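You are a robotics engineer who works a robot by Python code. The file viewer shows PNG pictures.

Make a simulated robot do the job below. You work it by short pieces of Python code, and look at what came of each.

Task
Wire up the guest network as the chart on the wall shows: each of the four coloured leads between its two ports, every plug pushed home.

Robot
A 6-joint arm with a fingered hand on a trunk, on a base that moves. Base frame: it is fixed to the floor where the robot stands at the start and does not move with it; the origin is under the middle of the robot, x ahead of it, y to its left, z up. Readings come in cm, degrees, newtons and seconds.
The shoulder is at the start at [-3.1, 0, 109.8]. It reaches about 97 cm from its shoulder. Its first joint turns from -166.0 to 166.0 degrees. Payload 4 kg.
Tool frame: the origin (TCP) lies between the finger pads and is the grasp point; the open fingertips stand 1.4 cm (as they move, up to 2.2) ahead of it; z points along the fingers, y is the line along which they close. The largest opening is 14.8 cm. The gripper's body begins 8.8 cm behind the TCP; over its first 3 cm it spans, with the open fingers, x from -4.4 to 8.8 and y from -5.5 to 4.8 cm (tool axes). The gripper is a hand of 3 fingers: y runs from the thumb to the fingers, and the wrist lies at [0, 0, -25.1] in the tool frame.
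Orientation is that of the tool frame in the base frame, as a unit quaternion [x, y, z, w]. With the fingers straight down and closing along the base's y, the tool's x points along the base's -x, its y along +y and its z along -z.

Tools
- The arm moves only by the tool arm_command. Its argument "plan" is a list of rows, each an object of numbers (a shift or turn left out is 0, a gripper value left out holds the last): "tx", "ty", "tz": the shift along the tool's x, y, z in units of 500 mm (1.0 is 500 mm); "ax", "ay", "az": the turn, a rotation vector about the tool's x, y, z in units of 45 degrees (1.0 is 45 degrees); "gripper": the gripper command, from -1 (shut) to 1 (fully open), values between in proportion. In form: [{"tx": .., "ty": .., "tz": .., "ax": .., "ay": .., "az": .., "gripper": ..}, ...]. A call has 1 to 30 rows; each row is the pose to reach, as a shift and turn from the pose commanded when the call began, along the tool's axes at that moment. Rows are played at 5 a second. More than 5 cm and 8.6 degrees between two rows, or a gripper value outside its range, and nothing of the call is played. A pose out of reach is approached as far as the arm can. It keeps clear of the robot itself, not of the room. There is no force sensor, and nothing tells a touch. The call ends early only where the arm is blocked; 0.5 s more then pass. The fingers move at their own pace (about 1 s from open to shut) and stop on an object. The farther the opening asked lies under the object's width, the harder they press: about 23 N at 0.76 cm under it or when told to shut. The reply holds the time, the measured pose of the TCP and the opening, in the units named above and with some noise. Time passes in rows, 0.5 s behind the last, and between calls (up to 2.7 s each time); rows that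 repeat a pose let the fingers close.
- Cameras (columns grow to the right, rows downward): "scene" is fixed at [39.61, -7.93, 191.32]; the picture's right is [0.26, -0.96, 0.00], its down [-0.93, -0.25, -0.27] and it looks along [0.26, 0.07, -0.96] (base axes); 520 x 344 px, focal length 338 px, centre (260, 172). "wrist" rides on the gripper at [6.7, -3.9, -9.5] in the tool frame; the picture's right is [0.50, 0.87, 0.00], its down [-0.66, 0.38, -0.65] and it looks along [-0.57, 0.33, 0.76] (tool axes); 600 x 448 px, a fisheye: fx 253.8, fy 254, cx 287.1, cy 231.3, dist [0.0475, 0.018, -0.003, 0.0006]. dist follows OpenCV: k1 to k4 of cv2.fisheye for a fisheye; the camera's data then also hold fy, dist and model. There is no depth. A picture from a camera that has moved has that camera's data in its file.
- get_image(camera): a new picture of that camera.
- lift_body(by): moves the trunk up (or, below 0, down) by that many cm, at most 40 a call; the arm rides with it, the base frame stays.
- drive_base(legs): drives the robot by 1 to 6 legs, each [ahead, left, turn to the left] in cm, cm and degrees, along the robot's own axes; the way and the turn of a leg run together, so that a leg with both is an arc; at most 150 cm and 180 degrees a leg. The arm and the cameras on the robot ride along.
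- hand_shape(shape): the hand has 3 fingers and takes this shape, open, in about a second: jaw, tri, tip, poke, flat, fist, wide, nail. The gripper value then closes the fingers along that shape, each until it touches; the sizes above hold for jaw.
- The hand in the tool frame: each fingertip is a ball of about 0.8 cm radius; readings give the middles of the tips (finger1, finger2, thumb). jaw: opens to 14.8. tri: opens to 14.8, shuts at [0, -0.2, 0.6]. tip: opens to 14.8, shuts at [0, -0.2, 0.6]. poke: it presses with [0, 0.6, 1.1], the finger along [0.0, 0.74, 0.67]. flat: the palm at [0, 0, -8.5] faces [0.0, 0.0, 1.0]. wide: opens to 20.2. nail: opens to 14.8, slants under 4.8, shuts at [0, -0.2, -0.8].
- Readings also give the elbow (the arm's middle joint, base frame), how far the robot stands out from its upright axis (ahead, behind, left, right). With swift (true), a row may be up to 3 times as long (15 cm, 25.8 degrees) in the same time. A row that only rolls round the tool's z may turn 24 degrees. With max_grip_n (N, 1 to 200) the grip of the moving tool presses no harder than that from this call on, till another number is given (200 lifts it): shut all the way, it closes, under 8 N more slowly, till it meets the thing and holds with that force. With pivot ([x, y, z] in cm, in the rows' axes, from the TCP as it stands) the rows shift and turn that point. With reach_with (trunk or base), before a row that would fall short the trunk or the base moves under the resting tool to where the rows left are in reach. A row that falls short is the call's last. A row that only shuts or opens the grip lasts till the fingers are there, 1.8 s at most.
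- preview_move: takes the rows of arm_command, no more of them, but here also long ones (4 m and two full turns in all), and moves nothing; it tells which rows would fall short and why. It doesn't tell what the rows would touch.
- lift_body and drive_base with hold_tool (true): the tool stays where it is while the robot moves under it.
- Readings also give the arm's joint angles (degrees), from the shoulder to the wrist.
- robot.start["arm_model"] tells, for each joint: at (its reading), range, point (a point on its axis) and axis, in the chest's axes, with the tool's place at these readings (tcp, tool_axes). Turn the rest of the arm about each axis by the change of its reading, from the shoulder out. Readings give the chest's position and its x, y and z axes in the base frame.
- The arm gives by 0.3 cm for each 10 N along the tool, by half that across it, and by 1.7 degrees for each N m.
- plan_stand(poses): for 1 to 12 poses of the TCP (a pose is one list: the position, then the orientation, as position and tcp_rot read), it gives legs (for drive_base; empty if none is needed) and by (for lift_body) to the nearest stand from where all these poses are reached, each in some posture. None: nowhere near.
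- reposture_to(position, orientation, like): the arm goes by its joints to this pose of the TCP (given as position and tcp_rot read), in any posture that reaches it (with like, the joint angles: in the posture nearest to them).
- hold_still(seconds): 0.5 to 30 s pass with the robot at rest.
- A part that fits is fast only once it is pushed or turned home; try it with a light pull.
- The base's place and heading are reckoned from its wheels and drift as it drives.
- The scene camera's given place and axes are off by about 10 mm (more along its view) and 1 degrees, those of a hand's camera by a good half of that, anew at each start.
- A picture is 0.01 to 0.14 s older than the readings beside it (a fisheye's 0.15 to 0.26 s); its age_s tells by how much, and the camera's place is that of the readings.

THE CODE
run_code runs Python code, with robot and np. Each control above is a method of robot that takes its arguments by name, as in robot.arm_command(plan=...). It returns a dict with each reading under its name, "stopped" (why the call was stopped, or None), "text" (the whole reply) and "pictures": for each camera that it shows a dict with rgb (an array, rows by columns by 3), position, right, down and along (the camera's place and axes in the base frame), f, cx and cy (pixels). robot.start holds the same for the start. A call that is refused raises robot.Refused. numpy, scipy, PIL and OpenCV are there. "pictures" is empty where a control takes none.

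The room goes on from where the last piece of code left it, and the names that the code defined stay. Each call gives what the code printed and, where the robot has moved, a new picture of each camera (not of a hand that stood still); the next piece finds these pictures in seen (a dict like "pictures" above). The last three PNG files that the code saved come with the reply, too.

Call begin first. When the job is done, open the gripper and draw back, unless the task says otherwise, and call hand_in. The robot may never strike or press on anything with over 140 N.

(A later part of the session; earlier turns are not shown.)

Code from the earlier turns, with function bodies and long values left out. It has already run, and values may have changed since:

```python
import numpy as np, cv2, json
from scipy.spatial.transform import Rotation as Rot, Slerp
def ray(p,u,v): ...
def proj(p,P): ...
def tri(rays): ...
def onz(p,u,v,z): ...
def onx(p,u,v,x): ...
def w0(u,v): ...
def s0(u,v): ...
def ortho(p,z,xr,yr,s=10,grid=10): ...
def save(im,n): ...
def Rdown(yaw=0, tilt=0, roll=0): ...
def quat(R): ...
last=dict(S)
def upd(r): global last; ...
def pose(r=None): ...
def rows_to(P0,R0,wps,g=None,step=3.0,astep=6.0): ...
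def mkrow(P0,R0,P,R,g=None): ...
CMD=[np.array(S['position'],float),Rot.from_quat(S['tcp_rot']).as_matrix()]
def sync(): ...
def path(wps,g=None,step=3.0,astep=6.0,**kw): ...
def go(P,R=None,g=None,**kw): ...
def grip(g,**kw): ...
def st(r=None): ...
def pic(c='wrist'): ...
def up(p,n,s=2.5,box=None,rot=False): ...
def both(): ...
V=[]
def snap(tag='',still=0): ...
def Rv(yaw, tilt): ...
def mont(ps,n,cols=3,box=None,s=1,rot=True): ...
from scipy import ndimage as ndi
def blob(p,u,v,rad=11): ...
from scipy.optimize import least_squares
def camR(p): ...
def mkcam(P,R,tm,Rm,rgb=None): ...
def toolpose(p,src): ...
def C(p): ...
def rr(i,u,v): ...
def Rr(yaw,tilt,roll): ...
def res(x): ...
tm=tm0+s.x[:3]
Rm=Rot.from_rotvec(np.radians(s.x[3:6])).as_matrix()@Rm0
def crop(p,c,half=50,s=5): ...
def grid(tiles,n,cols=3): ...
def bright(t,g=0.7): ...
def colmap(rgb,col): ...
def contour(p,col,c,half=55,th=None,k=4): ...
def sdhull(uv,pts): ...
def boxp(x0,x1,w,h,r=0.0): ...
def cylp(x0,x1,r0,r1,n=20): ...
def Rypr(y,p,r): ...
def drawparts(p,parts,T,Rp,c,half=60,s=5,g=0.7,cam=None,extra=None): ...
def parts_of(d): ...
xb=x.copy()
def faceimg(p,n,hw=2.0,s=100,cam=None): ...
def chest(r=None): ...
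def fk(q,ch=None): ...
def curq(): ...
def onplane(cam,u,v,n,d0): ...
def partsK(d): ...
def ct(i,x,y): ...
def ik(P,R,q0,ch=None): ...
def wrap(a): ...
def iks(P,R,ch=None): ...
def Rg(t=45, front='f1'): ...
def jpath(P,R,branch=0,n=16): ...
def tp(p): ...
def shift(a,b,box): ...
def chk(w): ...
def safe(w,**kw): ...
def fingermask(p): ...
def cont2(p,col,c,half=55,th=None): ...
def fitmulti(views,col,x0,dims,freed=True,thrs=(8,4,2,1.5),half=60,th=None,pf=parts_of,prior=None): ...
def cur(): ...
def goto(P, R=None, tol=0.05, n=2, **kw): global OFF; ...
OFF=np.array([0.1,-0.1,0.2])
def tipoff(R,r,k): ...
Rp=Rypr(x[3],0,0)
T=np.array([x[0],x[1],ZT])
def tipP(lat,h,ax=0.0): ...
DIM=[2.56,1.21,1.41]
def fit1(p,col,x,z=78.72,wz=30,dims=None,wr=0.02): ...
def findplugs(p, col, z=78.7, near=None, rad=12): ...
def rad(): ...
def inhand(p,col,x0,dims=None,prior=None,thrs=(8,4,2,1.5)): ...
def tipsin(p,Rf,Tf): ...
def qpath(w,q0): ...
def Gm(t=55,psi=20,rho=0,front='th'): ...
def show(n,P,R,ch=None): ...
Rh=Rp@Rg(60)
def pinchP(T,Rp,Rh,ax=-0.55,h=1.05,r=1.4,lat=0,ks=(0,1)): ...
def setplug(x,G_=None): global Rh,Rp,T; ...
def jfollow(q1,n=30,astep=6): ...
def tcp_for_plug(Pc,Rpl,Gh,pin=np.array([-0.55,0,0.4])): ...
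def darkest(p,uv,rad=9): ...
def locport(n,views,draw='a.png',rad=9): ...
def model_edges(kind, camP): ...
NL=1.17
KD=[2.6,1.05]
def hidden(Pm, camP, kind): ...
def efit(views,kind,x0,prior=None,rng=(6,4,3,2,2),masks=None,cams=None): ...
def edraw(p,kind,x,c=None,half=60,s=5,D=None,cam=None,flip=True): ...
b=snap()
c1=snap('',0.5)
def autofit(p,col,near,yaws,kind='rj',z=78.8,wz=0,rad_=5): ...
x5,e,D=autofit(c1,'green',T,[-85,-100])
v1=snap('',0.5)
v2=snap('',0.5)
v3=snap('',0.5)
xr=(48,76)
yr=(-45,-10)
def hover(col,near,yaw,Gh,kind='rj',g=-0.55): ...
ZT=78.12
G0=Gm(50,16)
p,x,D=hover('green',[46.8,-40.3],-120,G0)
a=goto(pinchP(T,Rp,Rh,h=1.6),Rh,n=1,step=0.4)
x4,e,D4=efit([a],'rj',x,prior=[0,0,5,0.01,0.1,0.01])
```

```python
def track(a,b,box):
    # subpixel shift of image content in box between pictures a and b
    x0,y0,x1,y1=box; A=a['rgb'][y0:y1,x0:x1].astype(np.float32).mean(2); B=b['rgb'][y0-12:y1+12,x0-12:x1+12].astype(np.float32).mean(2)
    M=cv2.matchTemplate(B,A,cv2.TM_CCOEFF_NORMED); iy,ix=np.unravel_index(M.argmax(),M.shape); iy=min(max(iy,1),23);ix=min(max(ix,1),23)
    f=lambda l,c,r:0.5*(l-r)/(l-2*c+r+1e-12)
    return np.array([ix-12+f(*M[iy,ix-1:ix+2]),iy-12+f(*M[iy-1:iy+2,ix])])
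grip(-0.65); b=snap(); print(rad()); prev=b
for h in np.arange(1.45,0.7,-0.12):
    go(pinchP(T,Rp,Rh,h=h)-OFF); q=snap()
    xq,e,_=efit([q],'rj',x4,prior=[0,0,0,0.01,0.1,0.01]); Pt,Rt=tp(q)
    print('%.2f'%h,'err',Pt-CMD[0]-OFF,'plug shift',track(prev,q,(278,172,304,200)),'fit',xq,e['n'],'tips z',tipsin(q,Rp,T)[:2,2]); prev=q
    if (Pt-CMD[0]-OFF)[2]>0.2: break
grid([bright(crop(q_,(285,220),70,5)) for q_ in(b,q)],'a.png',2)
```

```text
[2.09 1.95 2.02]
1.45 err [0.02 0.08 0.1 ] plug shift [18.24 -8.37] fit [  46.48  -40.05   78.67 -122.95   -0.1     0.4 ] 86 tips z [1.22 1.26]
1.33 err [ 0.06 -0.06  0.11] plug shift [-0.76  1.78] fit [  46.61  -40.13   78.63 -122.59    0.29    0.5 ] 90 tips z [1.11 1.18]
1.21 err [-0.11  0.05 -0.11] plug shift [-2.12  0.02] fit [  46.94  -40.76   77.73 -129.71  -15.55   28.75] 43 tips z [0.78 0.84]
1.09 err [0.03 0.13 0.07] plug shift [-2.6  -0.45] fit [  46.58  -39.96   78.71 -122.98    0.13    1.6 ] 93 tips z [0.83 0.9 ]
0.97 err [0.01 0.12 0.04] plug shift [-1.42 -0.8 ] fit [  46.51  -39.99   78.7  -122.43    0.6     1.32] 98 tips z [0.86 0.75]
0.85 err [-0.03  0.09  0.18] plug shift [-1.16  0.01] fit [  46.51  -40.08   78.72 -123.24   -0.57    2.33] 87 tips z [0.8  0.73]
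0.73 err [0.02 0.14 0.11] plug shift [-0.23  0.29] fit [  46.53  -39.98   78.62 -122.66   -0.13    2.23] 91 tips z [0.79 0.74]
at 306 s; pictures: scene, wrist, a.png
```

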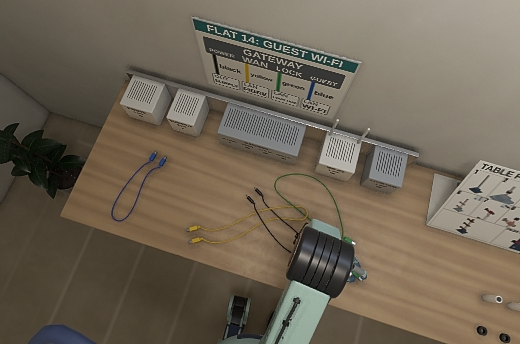

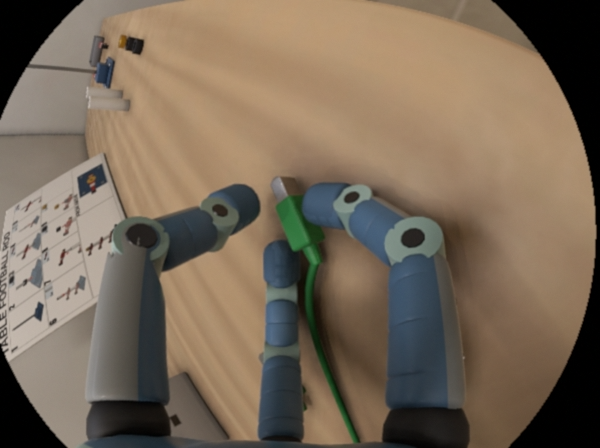

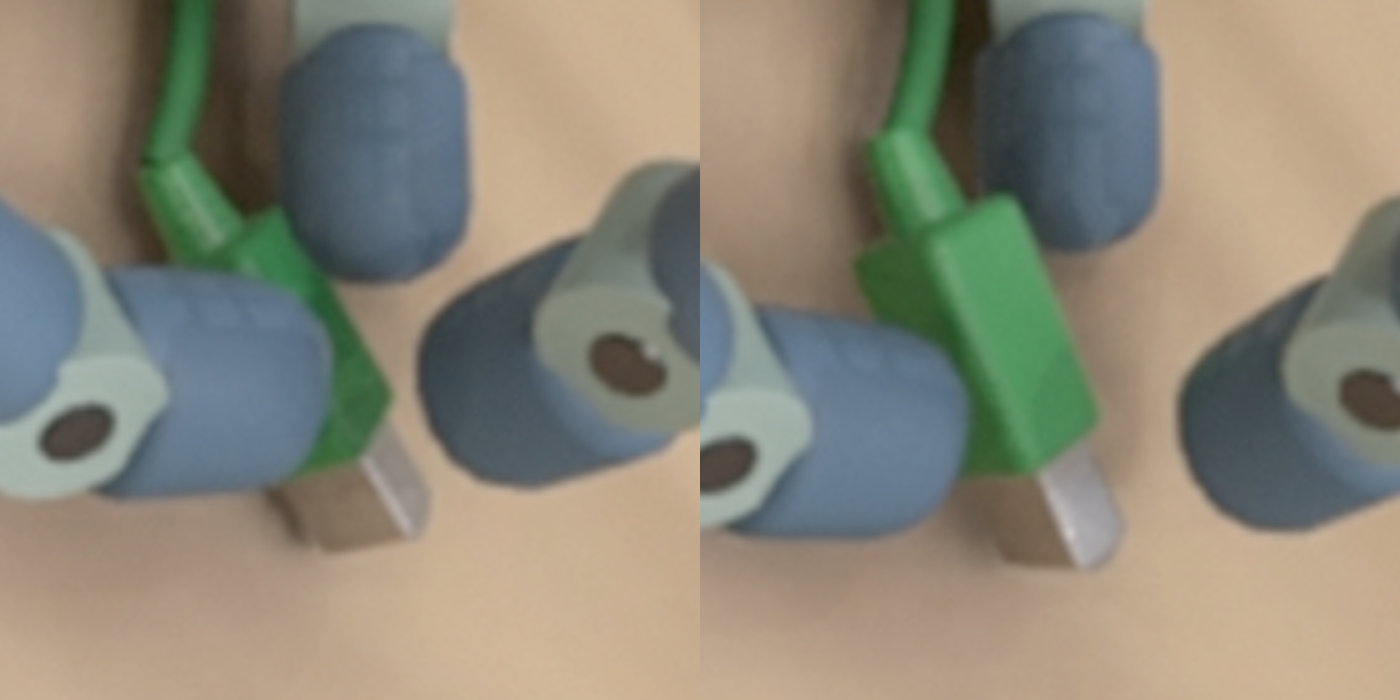

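```python
ZT=77.97
setplug([46.52,-40.02,0,-122.7],Gm(50,17))
go(CMD[0]+[0,0,0.6]); goto(pinchP(T,Rp,Rh,h=1.45),Rh,n=1); go(pinchP(T,Rp,Rh,h=1.0)-OFF,step=0.2); a=snap()
x4,e,_=efit([a],'rj',[46.52,-40.02,78.68,-122.7,0,0],prior=[0,0,5,0.01,0.1,0.01]); print(x4,e,Rp.T@(x4[:3]-T)); print(tipsin(a,Rp,T))
def ramp(g0,g1,n=8,hold=3,**kw):
    return upd(robot.arm_command(plan=[dict(gripper=float(g)) for g in list(np.linspace(g0,g1,n+1)[1:])+[g1]*hold],**kw))
ramp(-0.65,-1,8,max_grip_n=6); b=snap('',1.0); print(last['grip_width'],rad()); print(tipsin(b,Rp,T))
grid([bright(crop(q_,(285,220),70,5)) for q_ in(a,b)],'a.png',2)
```

```text
[  46.69  -40.19   78.53 -123.38   -1.67    2.41] {'med': 0.3, 'n': 82, 'N': 106, 'sd': array([0.03, 0.06, 0.06, 0.82, 0.98, 1.25])} [0.05 0.24 0.56]
[[-0.37 -1.76  0.86]
 [-1.33  1.74  0.86]
 [ 1.11  0.46  3.13]]
1.83 [1.42 1.39 1.17]
[[-0.28 -1.31  1.26]
 [-0.97  1.24  1.3 ]
 [ 0.28  0.2   2.65]]
at 341 s; pictures: scene, wrist, a.png
```

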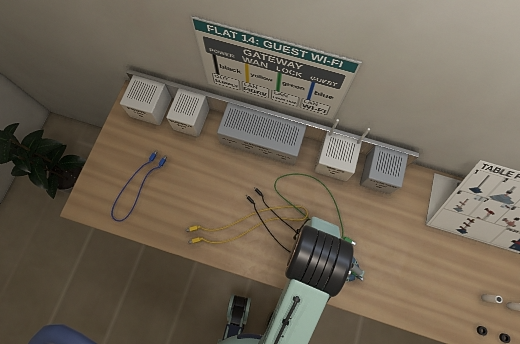

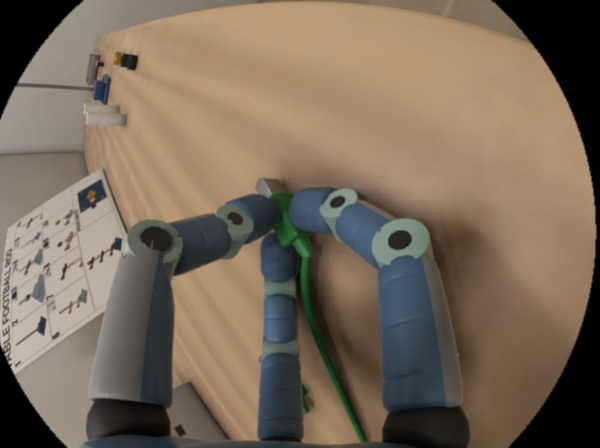

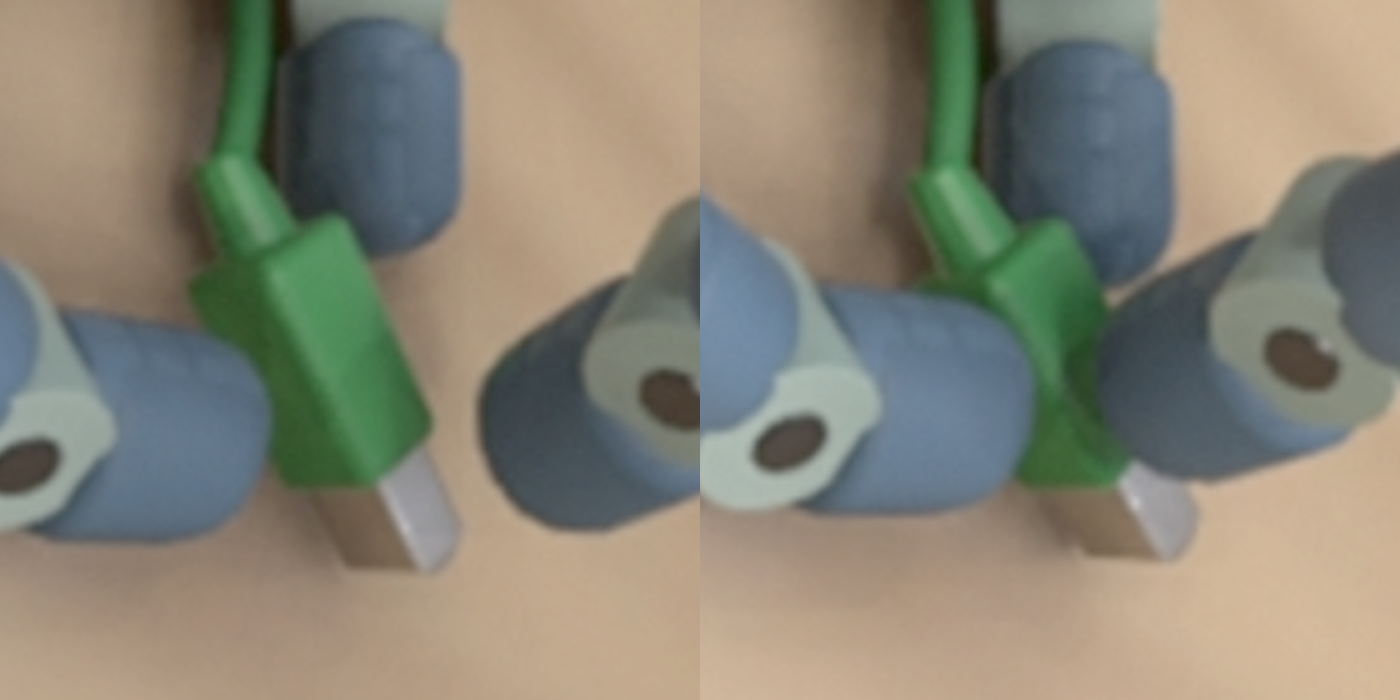

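```python
def camTool(p): return mkcam(np.zeros(3),np.eye(3),tm,Rm,p['rgb'])
def handpose(p,x):
    # returns hand-in-plug description: t (lean), psi (skew), rho, pinch centre in plug frame
    Pt,Rt=tp(p); Rq=Rypr(*x[3:6]); Gq=Rq.T@Rt@Rdown(90).T; y,pt,ro=Rot.from_matrix(Gq).as_euler('ZXY',degrees=True)
    return dict(psi=round(y,1),rho=round(pt,1),t=round(-ro,1),tips=tipsin(p,Rq,x[:3]).round(2).tolist())
def mfit(p,x,kind='rj',dy=(0,8,16),dp=(0,),dr=(0,),dz=(0,),prior=None,rng=(8,5,3,2,2)):
    best=None
    for a in dy:
        for b in dp:
            for c in dr:
                for d in dz:
                    r=efit([p],kind,np.array(x[:6])+[0,0,d,a,b,c],prior=prior,rng=rng)
                    if best is None or r[1]['n']>best[1]['n']: best=r
    return best
x5,e,D=mfit(b,x4,dz=(0.1,0.4),dr=(0,-8)); print(x5,e,handpose(b,x5))
def carry(p0,x,p1):
    P0,R0=tp(p0);P1,R1=tp(p1); M=R1@R0.T
    return np.r_[P1+M@(x[:3]-P0),Rot.from_matrix(M@Rypr(*x[3:6])).as_euler('ZYX',degrees=True)]
go(CMD[0]+[0,0,1.0],step=0.3); c=snap('',0.5); x6,e,D6=efit([c],'rj',carry(b,x5,c)); print(x6,e,handpose(c,x6))
grid([edraw(b,'rj',x5,(285,220),60,6,D[0]),edraw(c,'rj',x6,(285,220),60,6,D6[0])],'a.png',2)
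```

```text
[  46.95  -40.88   78.4  -120.8    -0.22    1.71] {'med': 0.42, 'n': 58, 'N': 68, 'sd': array([0.03, 0.04, 0.06, 0.91, 1.06, 1.5 ])} {'psi': np.float64(13.8), 'rho': np.float64(-1.7), 't': np.float64(49.5), 'tips': [[-0.84, -2.08, 0.89], [-1.44, 0.49, 0.86], [-0.22, -0.55, 2.24]]}
[  47.    -40.97   79.22 -119.8     1.15   -1.58] {'med': 0.24, 'n': 53, 'N': 68, 'sd': array([0.03, 0.05, 0.07, 0.74, 0.87, 1.38])} {'psi': np.float64(12.8), 'rho': np.float64(1.2), 't': np.float64(51.6), 'tips': [[-0.95, -2.18, 0.87], [-1.5, 0.4, 0.98], [-0.34, -0.74, 2.32]]}
at 345 s; pictures: scene, wrist, a.png
```

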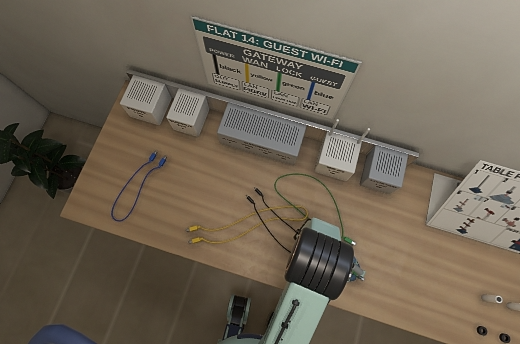

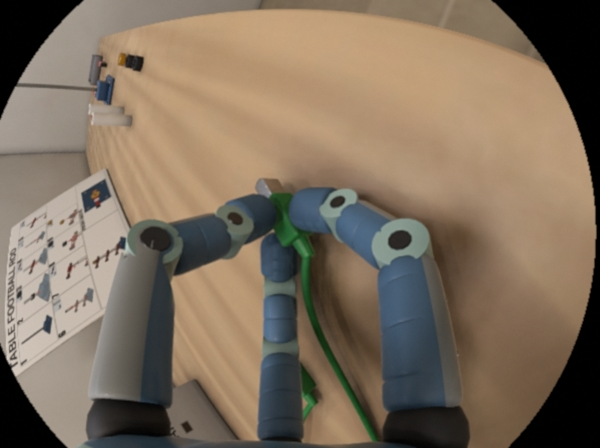

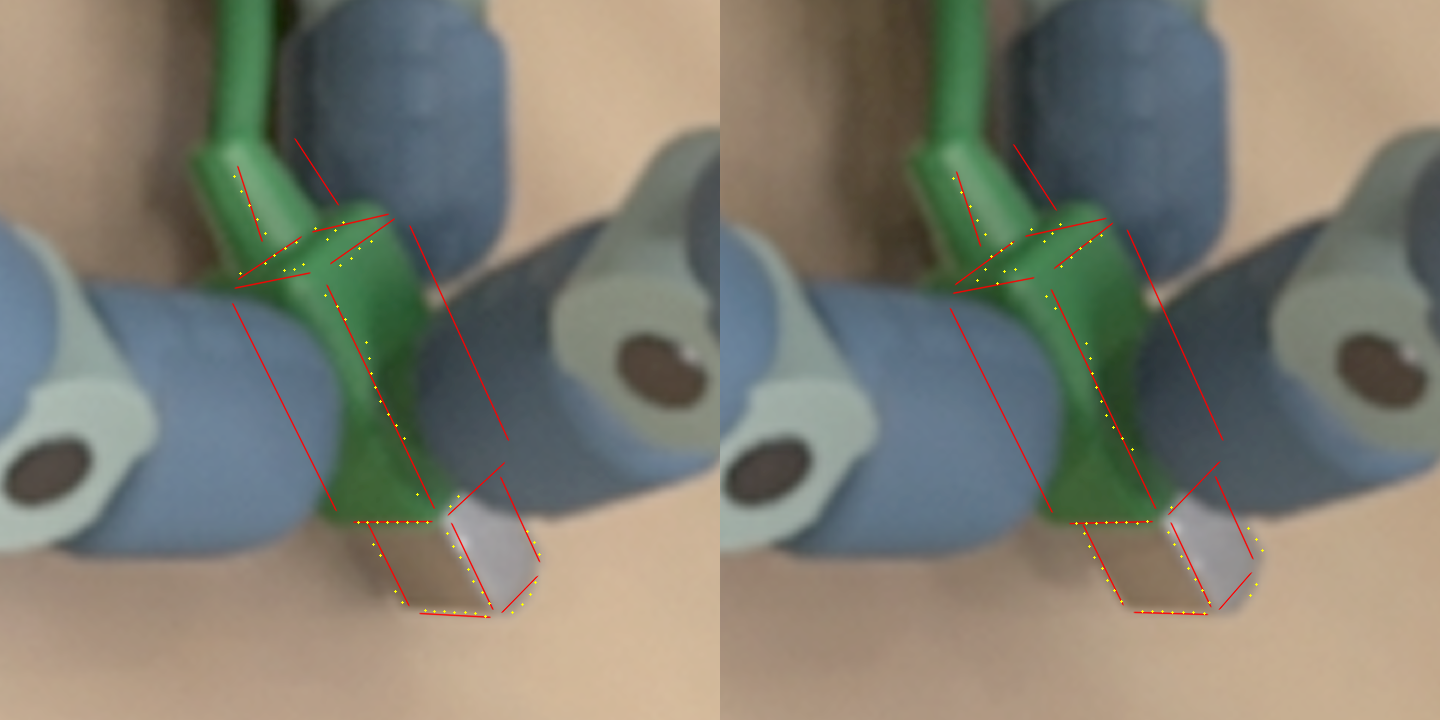

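```python
ids=(12,13,14,16,17,10); vs=[V[i] for i in ids]
DIM=[2.54,1.21,1.40]
def pts_scaled(pts,d):
    # move model points according to size changes d=[dL,dW,dH,dNL,dNW,dNH,dboot]
    q=pts.copy(); L=DIM[0]/2; body=np.abs(pts[:,0])<=L+0.005; nose=pts[:,0]>L+0.005; boot=pts[:,0]<-L-0.005
    q[body]*=[1+d[0]/DIM[0],1+d[1]/DIM[1],1+d[2]/DIM[2]]
    q[nose,0]+=d[0]/2+d[3]*(pts[nose,0]-L)/NL; q[nose,1]*=1+d[4]/0.8; q[nose,2]*=1+d[5]/1.17
    q[boot,0]-=d[0]/2; q[boot,1:]*=1+d[6]; return q
data=[]
for k in(0,1):
    x=xb[6*k:6*k+6]
    for i,q in enumerate(vs):
        xi,e,D=efit([q],'rj',x,prior=[3,3,3,0.2,0.2,0.2],rng=(4,3,2,2),masks=[np.zeros((448,600),bool)]); data.append((k,i,D[0])); print(k,ids[i],xi,e['med'],e['n'],e['N'])
def res(z):
    d=z[:7]; out=[]
    for k,i,D in data:
        x=z[7+6*k:13+6*k]; cam=C(vs[i]); cam['position']=cam['position']+z[19+3*i:22+3*i]
        out.append(((proj(cam,x[:3]+pts_scaled(D[0],d)@Rypr(*x[3:]).T)-D[1])*D[2]).sum(1)*D[3])
    return np.concatenate(out+[z[19:]/0.06*1.0])
s=least_squares(res,np.r_[np.zeros(7),xb[:12],np.zeros(18)],loss='soft_l1',f_scale=0.5); print(s.x[:7],s.x[7:19],s.x[19:].reshape(-1,3),np.median(np.abs(s.fun)))
grid([edraw(vs[i],'rj',s.x[13:19],None,45,7,[d for k,j,d in data if k==1 and j==i][0]) for i in (1,3,4)],'a.png',3)
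```

```text
0 12 [ 67.37  36.87  78.66 -11.94   0.33  -0.71] 0.23 99 109
0 13 [ 67.37  36.83  78.78 -13.27  -1.63   3.32] 0.21 115 122
0 14 [ 67.43  36.81  78.75 -12.46  -0.08   1.62] 0.18 117 120
0 16 [ 67.47  37.01  78.88 -12.34  -0.18   2.07] 0.23 110 121
0 17 [ 67.39  36.92  78.81 -12.48   1.49   2.48] 0.19 111 116
0 10 [ 67.51  36.88  78.75 -12.99  -1.65  -3.99] 0.25 97 113
1 12 [ 66.39  33.01  78.88 -12.91  -0.91   0.  ] 0.22 86 90
1 13 [ 66.58  32.99  78.71 -13.43  -1.16  -0.04] 0.31 116 129
1 14 [ 66.47  32.88  78.89 -12.32   0.23   1.59] 0.24 115 123
1 16 [ 66.65  33.09  78.79 -12.81   0.35   0.88] 0.21 104 120
1 17 [ 66.58  32.95  78.72 -10.28  -1.69   1.26] 0.22 111 123
1 10 [ 67.03  32.55  78.19 -14.63  -3.54 -13.22] 0.27 79 97
[-0.03  0.02  0.02  0.06 -0.03  0.09  0.03] [ 67.45  36.88  78.7  -12.12   0.3    1.13  66.61  32.99  78.71 -12.78   0.16   0.48] [[ 0.11  0.    0.02]
 [ 0.04 -0.01  0.  ]
 [-0.04  0.02  0.02]
 [-0.07 -0.05 -0.02]
 [ 0.03  0.04  0.  ]
 [-0.04 -0.01 -0.05]] 0.21388613568402848
at 345 s; pictures: a.png
```

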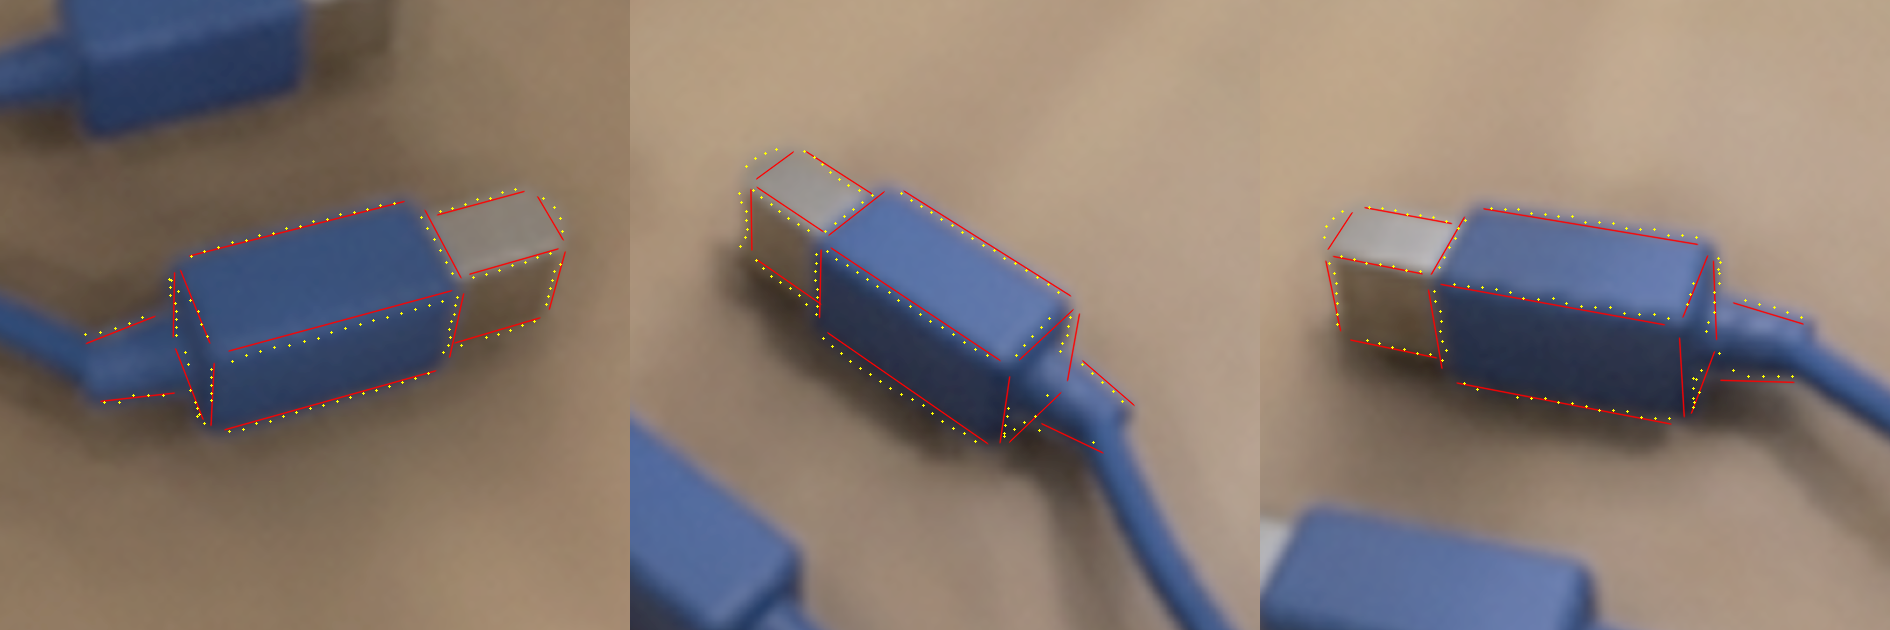

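```python
DIM=[2.5,1.22,1.42]; NL=1.1; NW,NH=0.79,1.22; NT=1.27
_old_edges=model_edges
def model_edges(kind,camP):
    if kind!='rj': return _old_edges(kind,camP)
    L=DIM[0]/2; E=[]
    for A,B,w in _old_edges(kind,camP):
        if min(A[0],B[0])>L+0.005:
            if abs(A[0]-B[0])<1e-6: continue
            s=np.array([1,NW/0.8,NH/1.17]); A=A*s;B=B*s
        E.append((A,B,w))
    Vt=np.array([[x,sy*w/2,sz*h/2] for x,w,h in((L,NW-.03,NH-.03),(L+NL,NW-.03,NH-.03),(L+NT,0.5,0.93)) for sy in(-1,1) for sz in(-1,1)])
    d=Vt.mean(0)-camP; d/=np.linalg.norm(d); a=np.cross(d,[1,0.01,0]); a/=np.linalg.norm(a); b=np.cross(d,a); Q=Vt-camP
    h=cv2.convexHull((np.stack([Q@a,Q@b],1)/(Q@d)[:,None]*1000).astype(np.float32),returnPoints=False)[:,0]
    for i,j in zip(h,np.roll(h,-1)):
        if min(Vt[i,0],Vt[j,0])>L+0.5 and np.linalg.norm(Vt[i]-Vt[j])>0.4: E.append((Vt[i]*.9+Vt[j]*.1,Vt[j]*.9+Vt[i]*.1,0.7))
    return E
import inspect
EXTRA=[None]
def efit(views,kind,x0,prior=None,rng=(6,4,3,2,2),masks=None,cams=None,extra=None):
    x=np.array(x0[:6],float); x00=x.copy(); w=np.array(prior if prior is not None else [0,0,0,0.01,0.01,0.01])
    cams=cams or [C(p) for p in views]
    IM=[cv2.GaussianBlur(p['rgb'].astype(np.float32)**0.7,(0,0),0.8) for p in views]
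    MK=masks or [p.setdefault('fm',None) if p.get('fm') is not None else p.__setitem__('fm',fingermask(p)) or p['fm'] for p in views]
    for R_ in rng:
        D=[]
        for k,cam in enumerate(cams):
            Rq=Rypr(*x[3:]); camP=Rq.T@(cam['position']-x[:3]); pts=[];tg=[];wt=[]
            for A,B,w_ in model_edges(kind,camP):
                n=max(1,int(np.linalg.norm(B-A)/0.11))
                for s in(np.arange(n)+.5)/n:
                    Pm=A+(B-A)*s
                    if abs(Pm[0])>(DIM[0]/2 if kind=='rj' else KD[0]/2)+0.01 and hidden(Pm,camP,kind): continue
                    pts.append(Pm);tg.append((B-A)/np.linalg.norm(B-A));wt.append(w_)
            pts=np.array(pts);tg=np.array(tg);wt=np.array(wt)
            uv=proj(cam,x[:3]+pts@Rq.T); t2=proj(cam,x[:3]+(pts+0.05*tg)@Rq.T)-uv; t2/=np.linalg.norm(t2,axis=1)[:,None]; nn=np.stack([t2[:,1],-t2[:,0]],1)
            ss=np.arange(-R_-1,R_+1.01,0.25); Q=uv[:,None]+nn[:,None]*ss[None,:,None]
            prof=sum(np.stack([ndi.map_coordinates(IM[k][...,c],[(Q+o*t2[:,None])[...,1],(Q+o*t2[:,None])[...,0]],order=1) for c in range(3)],-1) for o in(-1,0,1))/3
            g=np.linalg.norm(prof[:,8:]-prof[:,:-8],axis=2); s2=ss[4:-4]
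            gw=g*np.exp(-0.5*(s2/(R_*1.0))**2); j=gw.argmax(1)
            off=np.zeros(len(j));ok=np.zeros(len(j),bool)
            for i in range(len(j)):
                a=j[i]
                while 0<a<len(s2)-1 and max(g[i,a-1],g[i,a+1])>g[i,a]: a+=1 if g[i,a+1]>g[i,a-1] else -1
                off[i]=s2[a]; ok[i]=0<a<len(s2)-1 and g[i,a]>1.0
            tgt=uv+nn*off[:,None]
            for Z in(uv,tgt):
                ij=np.round(Z).astype(int); ok&=~MK[k][ij[:,1].clip(0,447),ij[:,0].clip(0,599)]
            D.append((pts[ok],tgt[ok],nn[ok],wt[ok]))
        nd=sum(len(d[0]) for d in D)
        def res(x):
            Rq=Rypr(*x[3:]); return np.concatenate([((proj(cam,x[:3]+d[0]@Rq.T)-d[1])*d[2]).sum(1)*d[3] for cam,d in zip(cams,D)]+[w*(x-x00)]+([extra(x)] if extra else []))
        s=least_squares(res,x,loss='soft_l1',f_scale=0.4,x_scale=[.1,.1,.1,2,2,2],max_nfev=20); x=s.x
    r=s.fun[:nd]; cov=np.linalg.pinv(s.jac.T@s.jac)*0.25
    return x,dict(med=round(float(np.median(np.abs(r))),2),n=int((np.abs(r)<0.7).sum()),N=len(r),sd=np.sqrt(np.diag(cov))),D
# in-hand fits are done in a "nominal plug" frame fixed to the tool: tool axes = GH, pinch centre at PIN
def nomcam(p,GH):
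    # frame in which the nominal plug sits at the origin with zero angles
    o=np.array([-0.55,0,0.4])-GH@np.array([0,0.7,0.55]); return mkcam(o,GH,tm,Rm,p['rgb']),o
def hfit(p,GH,x0=None,kind='rj',wt=1.0,starts=None,rng=(8,5,3,2,2),ks=(0,1),prior=None):
    cam,o=nomcam(p,GH); tips=o+p['tips']@GH.T
    def ex(x):
        q=(tips-x[:3])@Rypr(*x[3:]); return np.full(6,wt*(q[ks[0],1]+q[ks[1],1])/2/0.1)
    if starts is None: starts=[np.zeros(6)] if x0 is not None else [np.array([a,0,z,y,0,0.]) for a in(-0.2,0.2) for z in(-0.15,0.15) for y in(0,10)]
    best=None
    for s in starts:
        r=efit([p],kind,(np.zeros(6) if x0 is None else x0)+s,cams=[cam],extra=ex if wt else None,rng=rng,prior=prior)
        if best is None or r[1]['n']>best[1]['n']: best=r
    x,e,D=best; e['tips']=((tips-x[:3])@Rypr(*x[3:])).round(2).tolist()
    Gq=Rypr(*x[3:]).T@GH@Rdown(90).T; y,pt,ro=Rot.from_matrix(Gq).as_euler('ZXY',degrees=True); e['psi,rho,t']=np.array([y,pt,-ro]).round(1).tolist()
    return x,e,D,cam
GH=Gm(50,17)
xh,e,D,cam=hfit(c,GH); print(xh,e)
xh2,e2,D2,cam=hfit(c,GH,xh,wt=0,rng=(3,2,2)); print(xh2,e2)
grid([edraw(c,'rj',xh,(285,220),60,6,D[0],cam),edraw(c,'rj',xh2,(285,220),60,6,D2[0],cam)],'a.png',2)
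```

```text
[ 0.19  0.12  0.43  8.66 -0.5   3.22] {'med': 0.14, 'n': 63, 'N': 70, 'sd': array([0.01, 0.02, 0.03, 0.56, 0.73, 0.99]), 'tips': [[-0.55, -1.29, 0.29], [-0.9, 1.32, 0.19], [0.21, 0.21, 1.59]], 'psi,rho,t': [8.4, -3.1, 49.0]}
[0.17 0.03 0.53 9.54 0.46 3.31] {'med': 0.22, 'n': 68, 'N': 72, 'sd': array([0.02, 0.05, 0.06, 0.7 , 0.81, 1.  ]), 'tips': [[-0.53, -1.21, 0.18], [-0.85, 1.41, 0.07], [0.23, 0.28, 1.49]], 'psi,rho,t': [7.5, -3.3, 50.0]}
at 345 s; pictures: a.png
```

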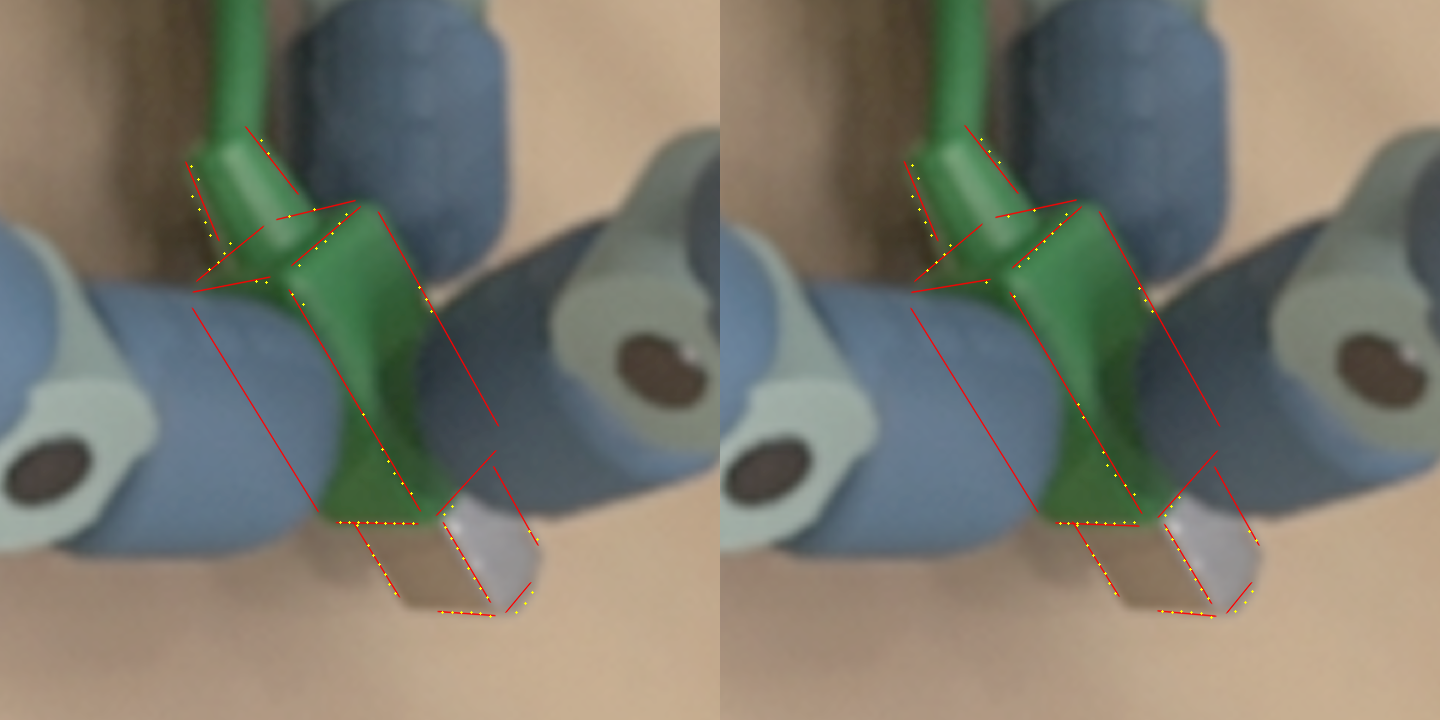

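```python
tl=[]
for F in(12,22):
    ramp(-1,-1,1,hold=4,max_grip_n=F); q=snap('',1.5); xh,e,D,cam=hfit(q,GH,xh); print(F,last['grip_width'],rad(),xh,e)
    tl.append(edraw(q,'rj',xh,(285,220),60,6,D[0],cam))
grid(tl,'a.png',2)
```

```text
12 1.74 [1.24 1.29 0.86] [0.23 0.15 0.52 9.12 1.4  2.3 ] {'med': 0.15, 'n': 54, 'N': 59, 'sd': array([0.02, 0.02, 0.03, 0.57, 0.72, 1.22]), 'tips': [[-0.63, -1.16, 0.22], [-0.9, 1.18, 0.1], [-0.14, 0.12, 1.33]], 'psi,rho,t': [7.9, -2.5, 51.1]}
22 1.69 [1.27 1.22 0.73] [ 0.11  0.09  0.51 10.61  3.59  2.1 ] {'med': 0.22, 'n': 59, 'N': 64, 'sd': array([0.01, 0.02, 0.03, 0.54, 0.67, 1.24]), 'tips': [[-0.44, -1.15, 0.24], [-0.79, 1.18, 0.17], [-0.17, 0.2, 1.26]], 'psi,rho,t': [6.4, -2.5, 53.3]}
at 352 s; pictures: scene, wrist, a.png
```

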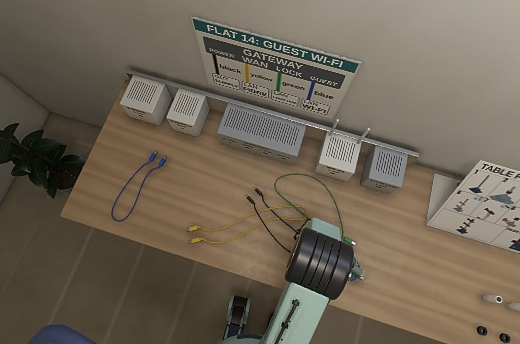

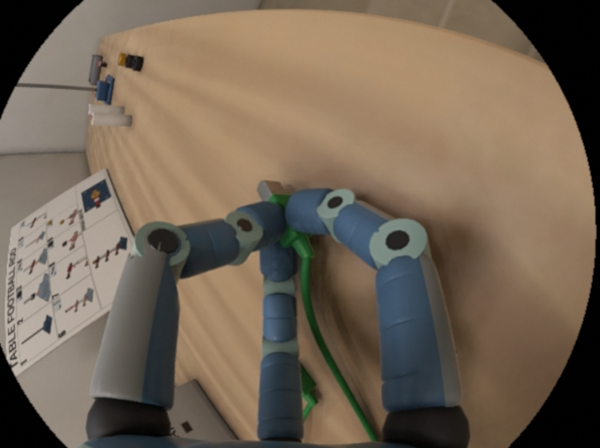

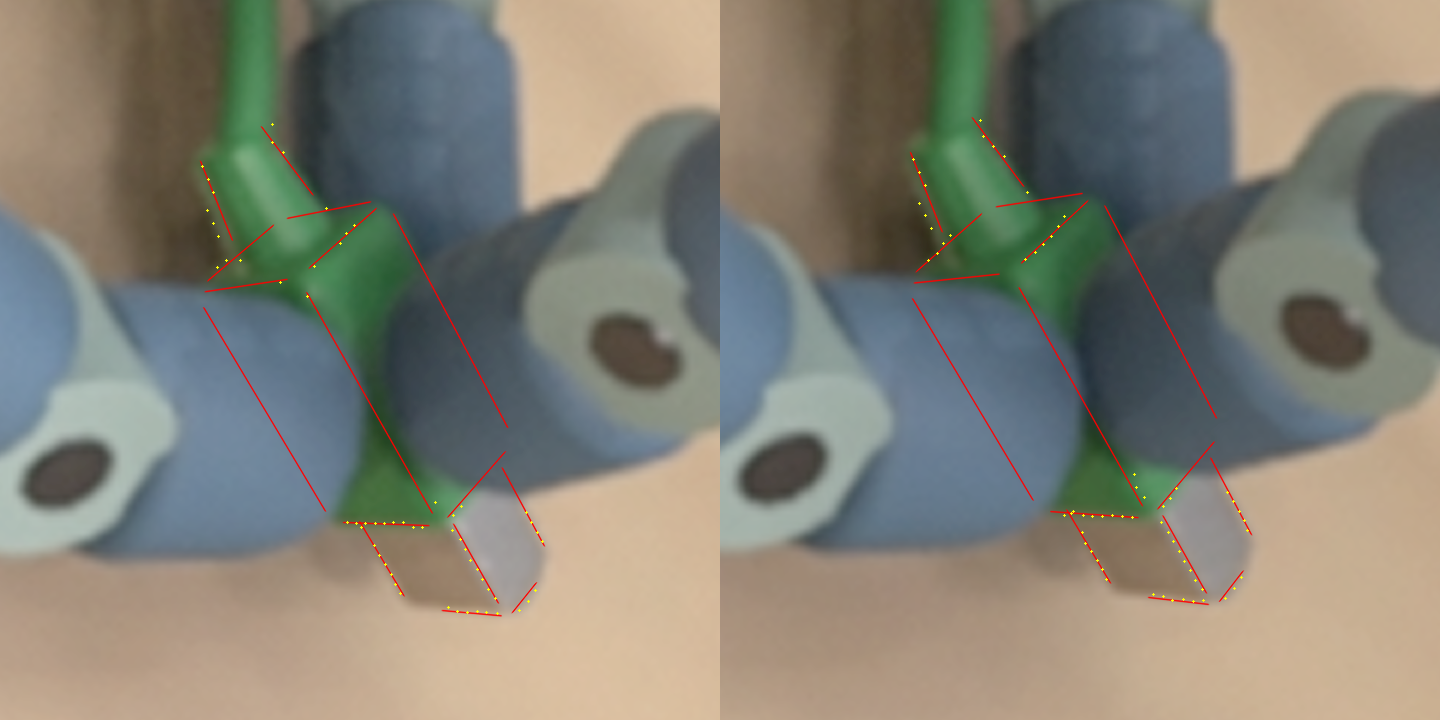

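```python
go(CMD[0]-[0,0,1.1],step=0.3); ramp(-1,-0.58,7,hold=1,max_grip_n=200); go(CMD[0]+[0,0,0.55],step=0.3); a=snap('',0.5)
x4,e,D=mfit(a,[46.6,-40.1,78.68,-115,0,0],dy=(-6,0,6),prior=[0,0,20,0.01,0.1,0.01]); print(x4,e)
G0=Gm(48,22); setplug(x4,G0)
goto(pinchP(T,Rp,Rh,h=1.5,ax=-0.45,lat=0.12),Rh,n=1,astep=3); b=snap()
x5,e,D5=efit([b],'rj',x4,prior=[0,0,20,0.01,0.1,0.01]); print(x5,e,Rp.T@(x5[:3]-T)); print(tipsin(b,Rypr(*x5[3:]),x5[:3]))
grid([edraw(a,'rj',x4,(285,220),60,6,D[0]),edraw(b,'rj',x5,(285,220),60,6,D5[0])],'a.png',2)
```

```text
[  46.46  -40.24   78.68 -117.37   -0.45    1.8 ] {'med': 0.22, 'n': 128, 'N': 144, 'sd': array([0.01, 0.02, 0.02, 0.61, 0.83, 0.74])}
[  46.43  -40.21   78.88 -115.91    1.98    1.08] {'med': 0.21, 'n': 119, 'N': 123, 'sd': array([0.02, 0.02, 0.03, 0.55, 0.67, 0.91])} [-0.01 -0.04  0.91]
[[ 0.07 -1.92  0.3 ]
 [-1.29  2.04  0.21]
 [ 1.52  0.93  2.9 ]]
at 359 s; pictures: scene, wrist, a.png
```

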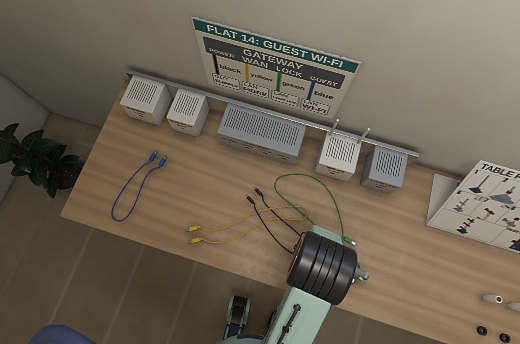

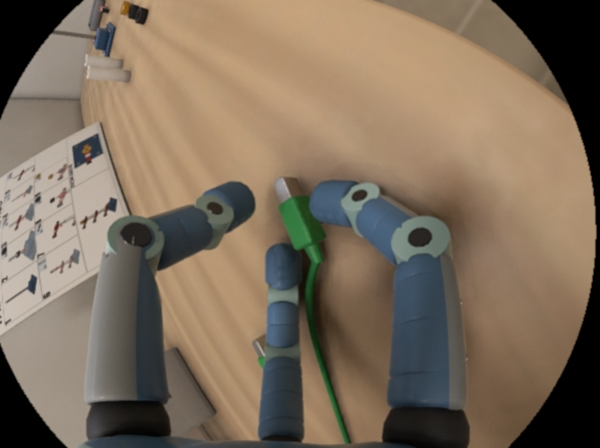

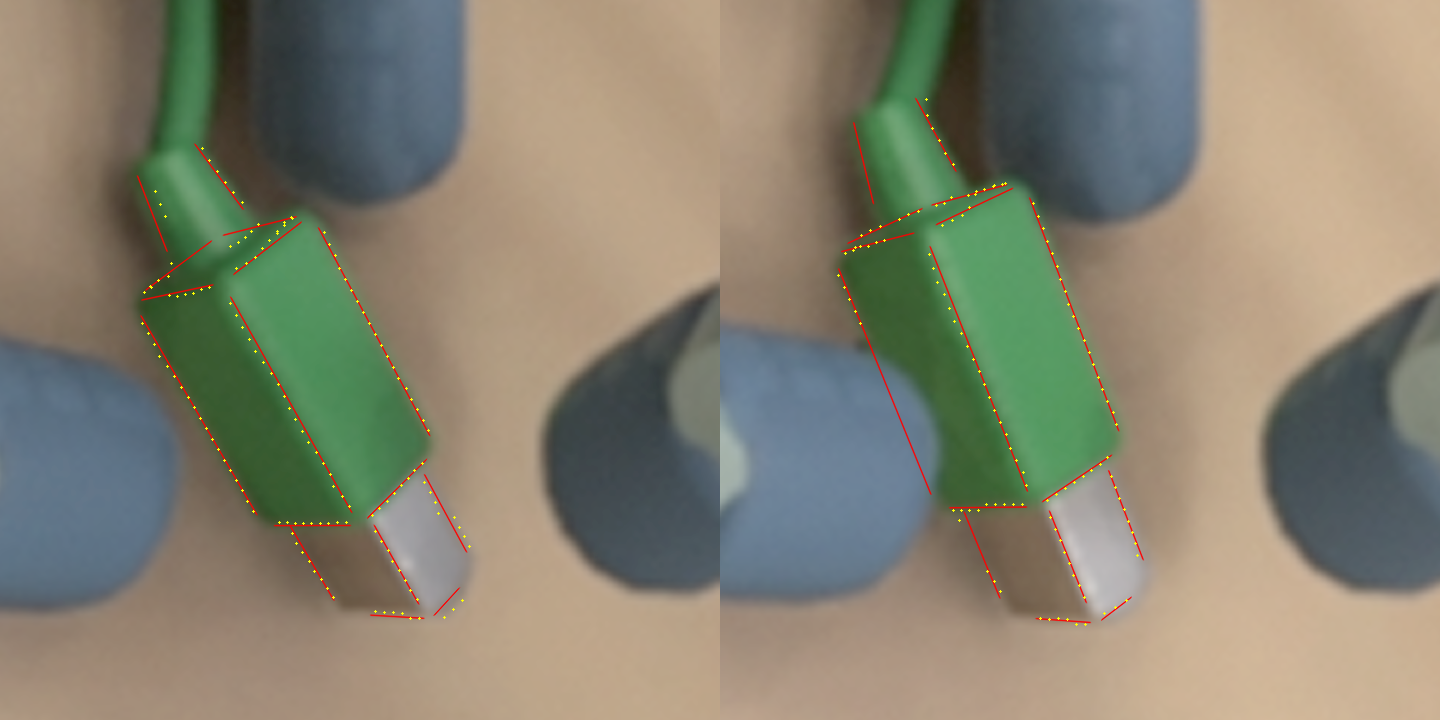

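```python
def close_down(P1,g0,n=8,F=9,g1=-0.9):
    rows=[mkrow(CMD[0],CMD[1],CMD[0]+(P1-CMD[0])*min(1,(i+1)/(n*0.6)),CMD[1],g0+(g1-g0)*(i+1)/n) for i in range(n)]
    rows+=[dict(rows[-1],gripper=-1.0)]*3
    r=upd(robot.arm_command(plan=rows,max_grip_n=F)); CMD[0]=P1
    if r['stopped']: sync()
    return r
go(pinchP(T,Rp,Rh,h=1.35,ax=-0.45,lat=0.2)-OFF)
close_down(pinchP(T,Rp,Rh,h=1.05,ax=-0.45,lat=0.15)-OFF,-0.58); b=snap('',1.0); GH=G0
xh,e,D,cam=hfit(b,GH); print(last['grip_width'],rad(),xh,e); tl=[edraw(b,'rj',xh,(285,220),60,6,D[0],cam)]
go(CMD[0]+[0,0,1.0],step=0.3); ramp(-1,-1,1,hold=4,max_grip_n=18); c=snap('',1.5)
xh,e,D,cam=hfit(c,GH,xh); print(last['grip_width'],rad(),xh,e); tl.append(edraw(c,'rj',xh,(285,220),60,6,D[0],cam))
grid(tl,'a.png',2)
```

```text
2.12 [1.37 1.34 1.22] [  0.04   0.04   0.33  14.25   4.59 -11.01] {'med': 0.28, 'n': 57, 'N': 67, 'sd': array([0.01, 0.02, 0.03, 0.7 , 0.93, 1.34]), 'tips': [[-0.44, -1.27, 0.25], [-0.73, 1.29, 0.65], [0.25, -0.05, 1.81]], 'psi,rho,t': [7.8, 10.3, 54.0]}
1.91 [1.23 1.13 0.72] [ 0.27  0.24  0.11 19.09 -2.32  0.05] {'med': 0.31, 'n': 58, 'N': 64, 'sd': array([0.01, 0.03, 0.03, 0.59, 0.77, 1.27]), 'tips': [[-0.53, -1.17, 0.83], [-0.75, 1.15, 0.85], [-0.23, 0.12, 1.7]], 'psi,rho,t': [2.9, 0.1, 45.7]}
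at 393 s; pictures: scene, wrist, a.png
```

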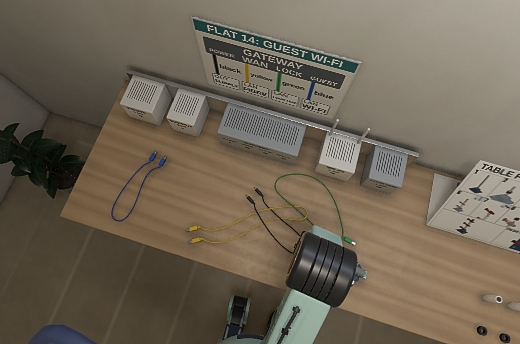

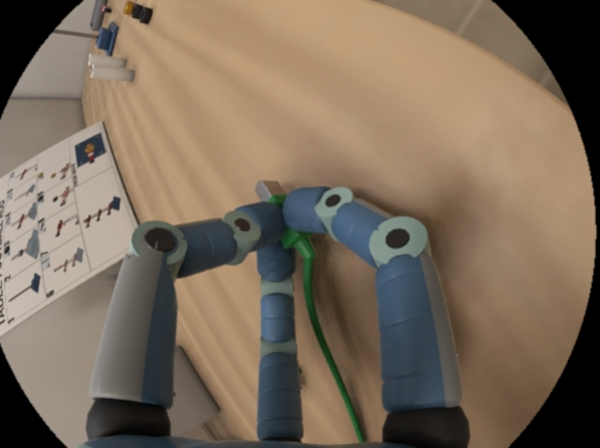

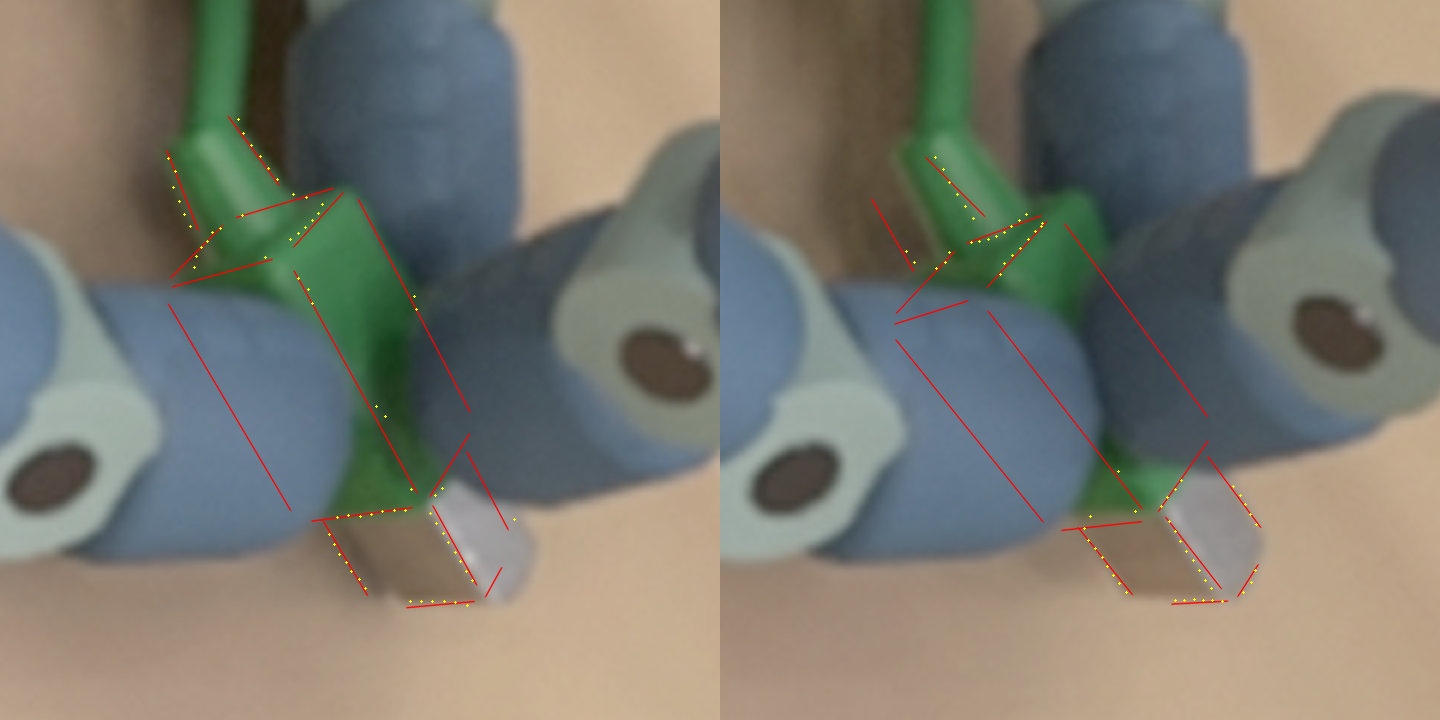

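```python
COL=['green']
def obsmask(p,col):
    m=colmap(p['rgb'],col)
    return m>dict(green=0.05,yellow=0.24,blue=0.13,black=-0.2)[col]
def mismatch(p,cam,x,kind,col):
    Rq=Rypr(*x[3:6]); im=np.zeros((448,600),np.uint8)
    parts=[boxp(-DIM[0]/2,DIM[0]/2,DIM[1],DIM[2],0.12),cylp(-DIM[0]/2-1.05,-DIM[0]/2,0.26,0.4)] if kind=='rj' else [cylp(-KD[0]/2,KD[0]/2,KD[1]/2,KD[1]/2),cylp(-KD[0]/2-1.0,-KD[0]/2,0.24,0.36)]
    for q in parts: cv2.fillConvexPoly(im,cv2.convexHull((proj(cam,x[:3]+q@Rq.T)*16).astype(np.int32)),1,cv2.LINE_8,4)
    if p.get('fm') is None: p['fm']=fingermask(p)
    ob=obsmask(p,col); im=im>0; near=ndi.binary_dilation(im,iterations=8)
    return int((im&~ob&~p['fm']).sum()+(ob&~im&near&~p['fm']).sum())
def hfit(p,GH,x0=None,kind='rj',wt=1.0,multi=True,rng=(5,3,2,2),ks=(0,1),prior=None):
    cam,o=nomcam(p,GH); tips=o+p['tips']@GH.T
    def ex(x):
        q=(tips-x[:3])@Rypr(*x[3:]); return np.full(6,wt*(q[ks[0],1]+q[ks[1],1])/2/0.1)
    x0=np.array(X0 if x0 is None else x0,float)
    starts=[np.zeros(6)]+([np.array(s,float) for s in([.15,0,0,0,0,0],[-.15,0,0,0,0,0],[0,0,.15,0,0,0],[0,0,-.15,0,0,0],[0,0,0,5,0,0],[0,0,0,-5,0,0],[0,0,0,0,5,0],[0,0,0,0,-5,0])] if multi else [])
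    best=None
    for s in starts:
        r=efit([p],kind,x0+s,cams=[cam],extra=ex if wt else None,rng=rng,prior=prior)
        r[1]['mis']=mismatch(p,cam,r[0],kind,COL[0]); sc=r[1]['n']-r[1]['mis']/6
        if best is None or sc>best[0]: best=(sc,r)
    x,e,D=best[1]; e['tips']=((tips-x[:3])@Rypr(*x[3:])).round(2).tolist()
    Gq=Rypr(*x[3:]).T@GH@Rdown(90).T; y,pt,ro=Rot.from_matrix(Gq).as_euler('ZXY',degrees=True); e['psi,rho,t']=np.array([y,pt,-ro]).round(1).tolist(); e.pop('sd')
    return x,e,D,cam
GH=Gm(52,7); X0=[0.1,0.1,0.45,0,0,0]
tl=[]
for q in(b,c):
    xh,e,D,cam=hfit(q,GH); print(xh,e); tl.append(edraw(q,'rj',xh,(285,220),60,6,D[0],cam))
grid(tl,'a.png',2)
```

```text
[ 0.1  -0.02  0.39 -2.18 -5.14  3.8 ] {'med': 0.22, 'n': 60, 'N': 66, 'mis': 133, 'tips': [[-0.43, -1.28, 0.58], [-0.79, 1.29, 0.38], [0.35, 0.29, 1.73]], 'psi,rho,t': [9.2, -2.9, 46.3]}
[ 0.07 -0.04  0.55 -0.13 -2.47  2.04] {'med': 0.15, 'n': 60, 'N': 66, 'mis': 115, 'tips': [[-0.26, -1.13, 0.44], [-0.65, 1.17, 0.37], [-0.11, 0.19, 1.29]], 'psi,rho,t': [7.1, -1.7, 49.3]}
at 393 s; pictures: a.png
```

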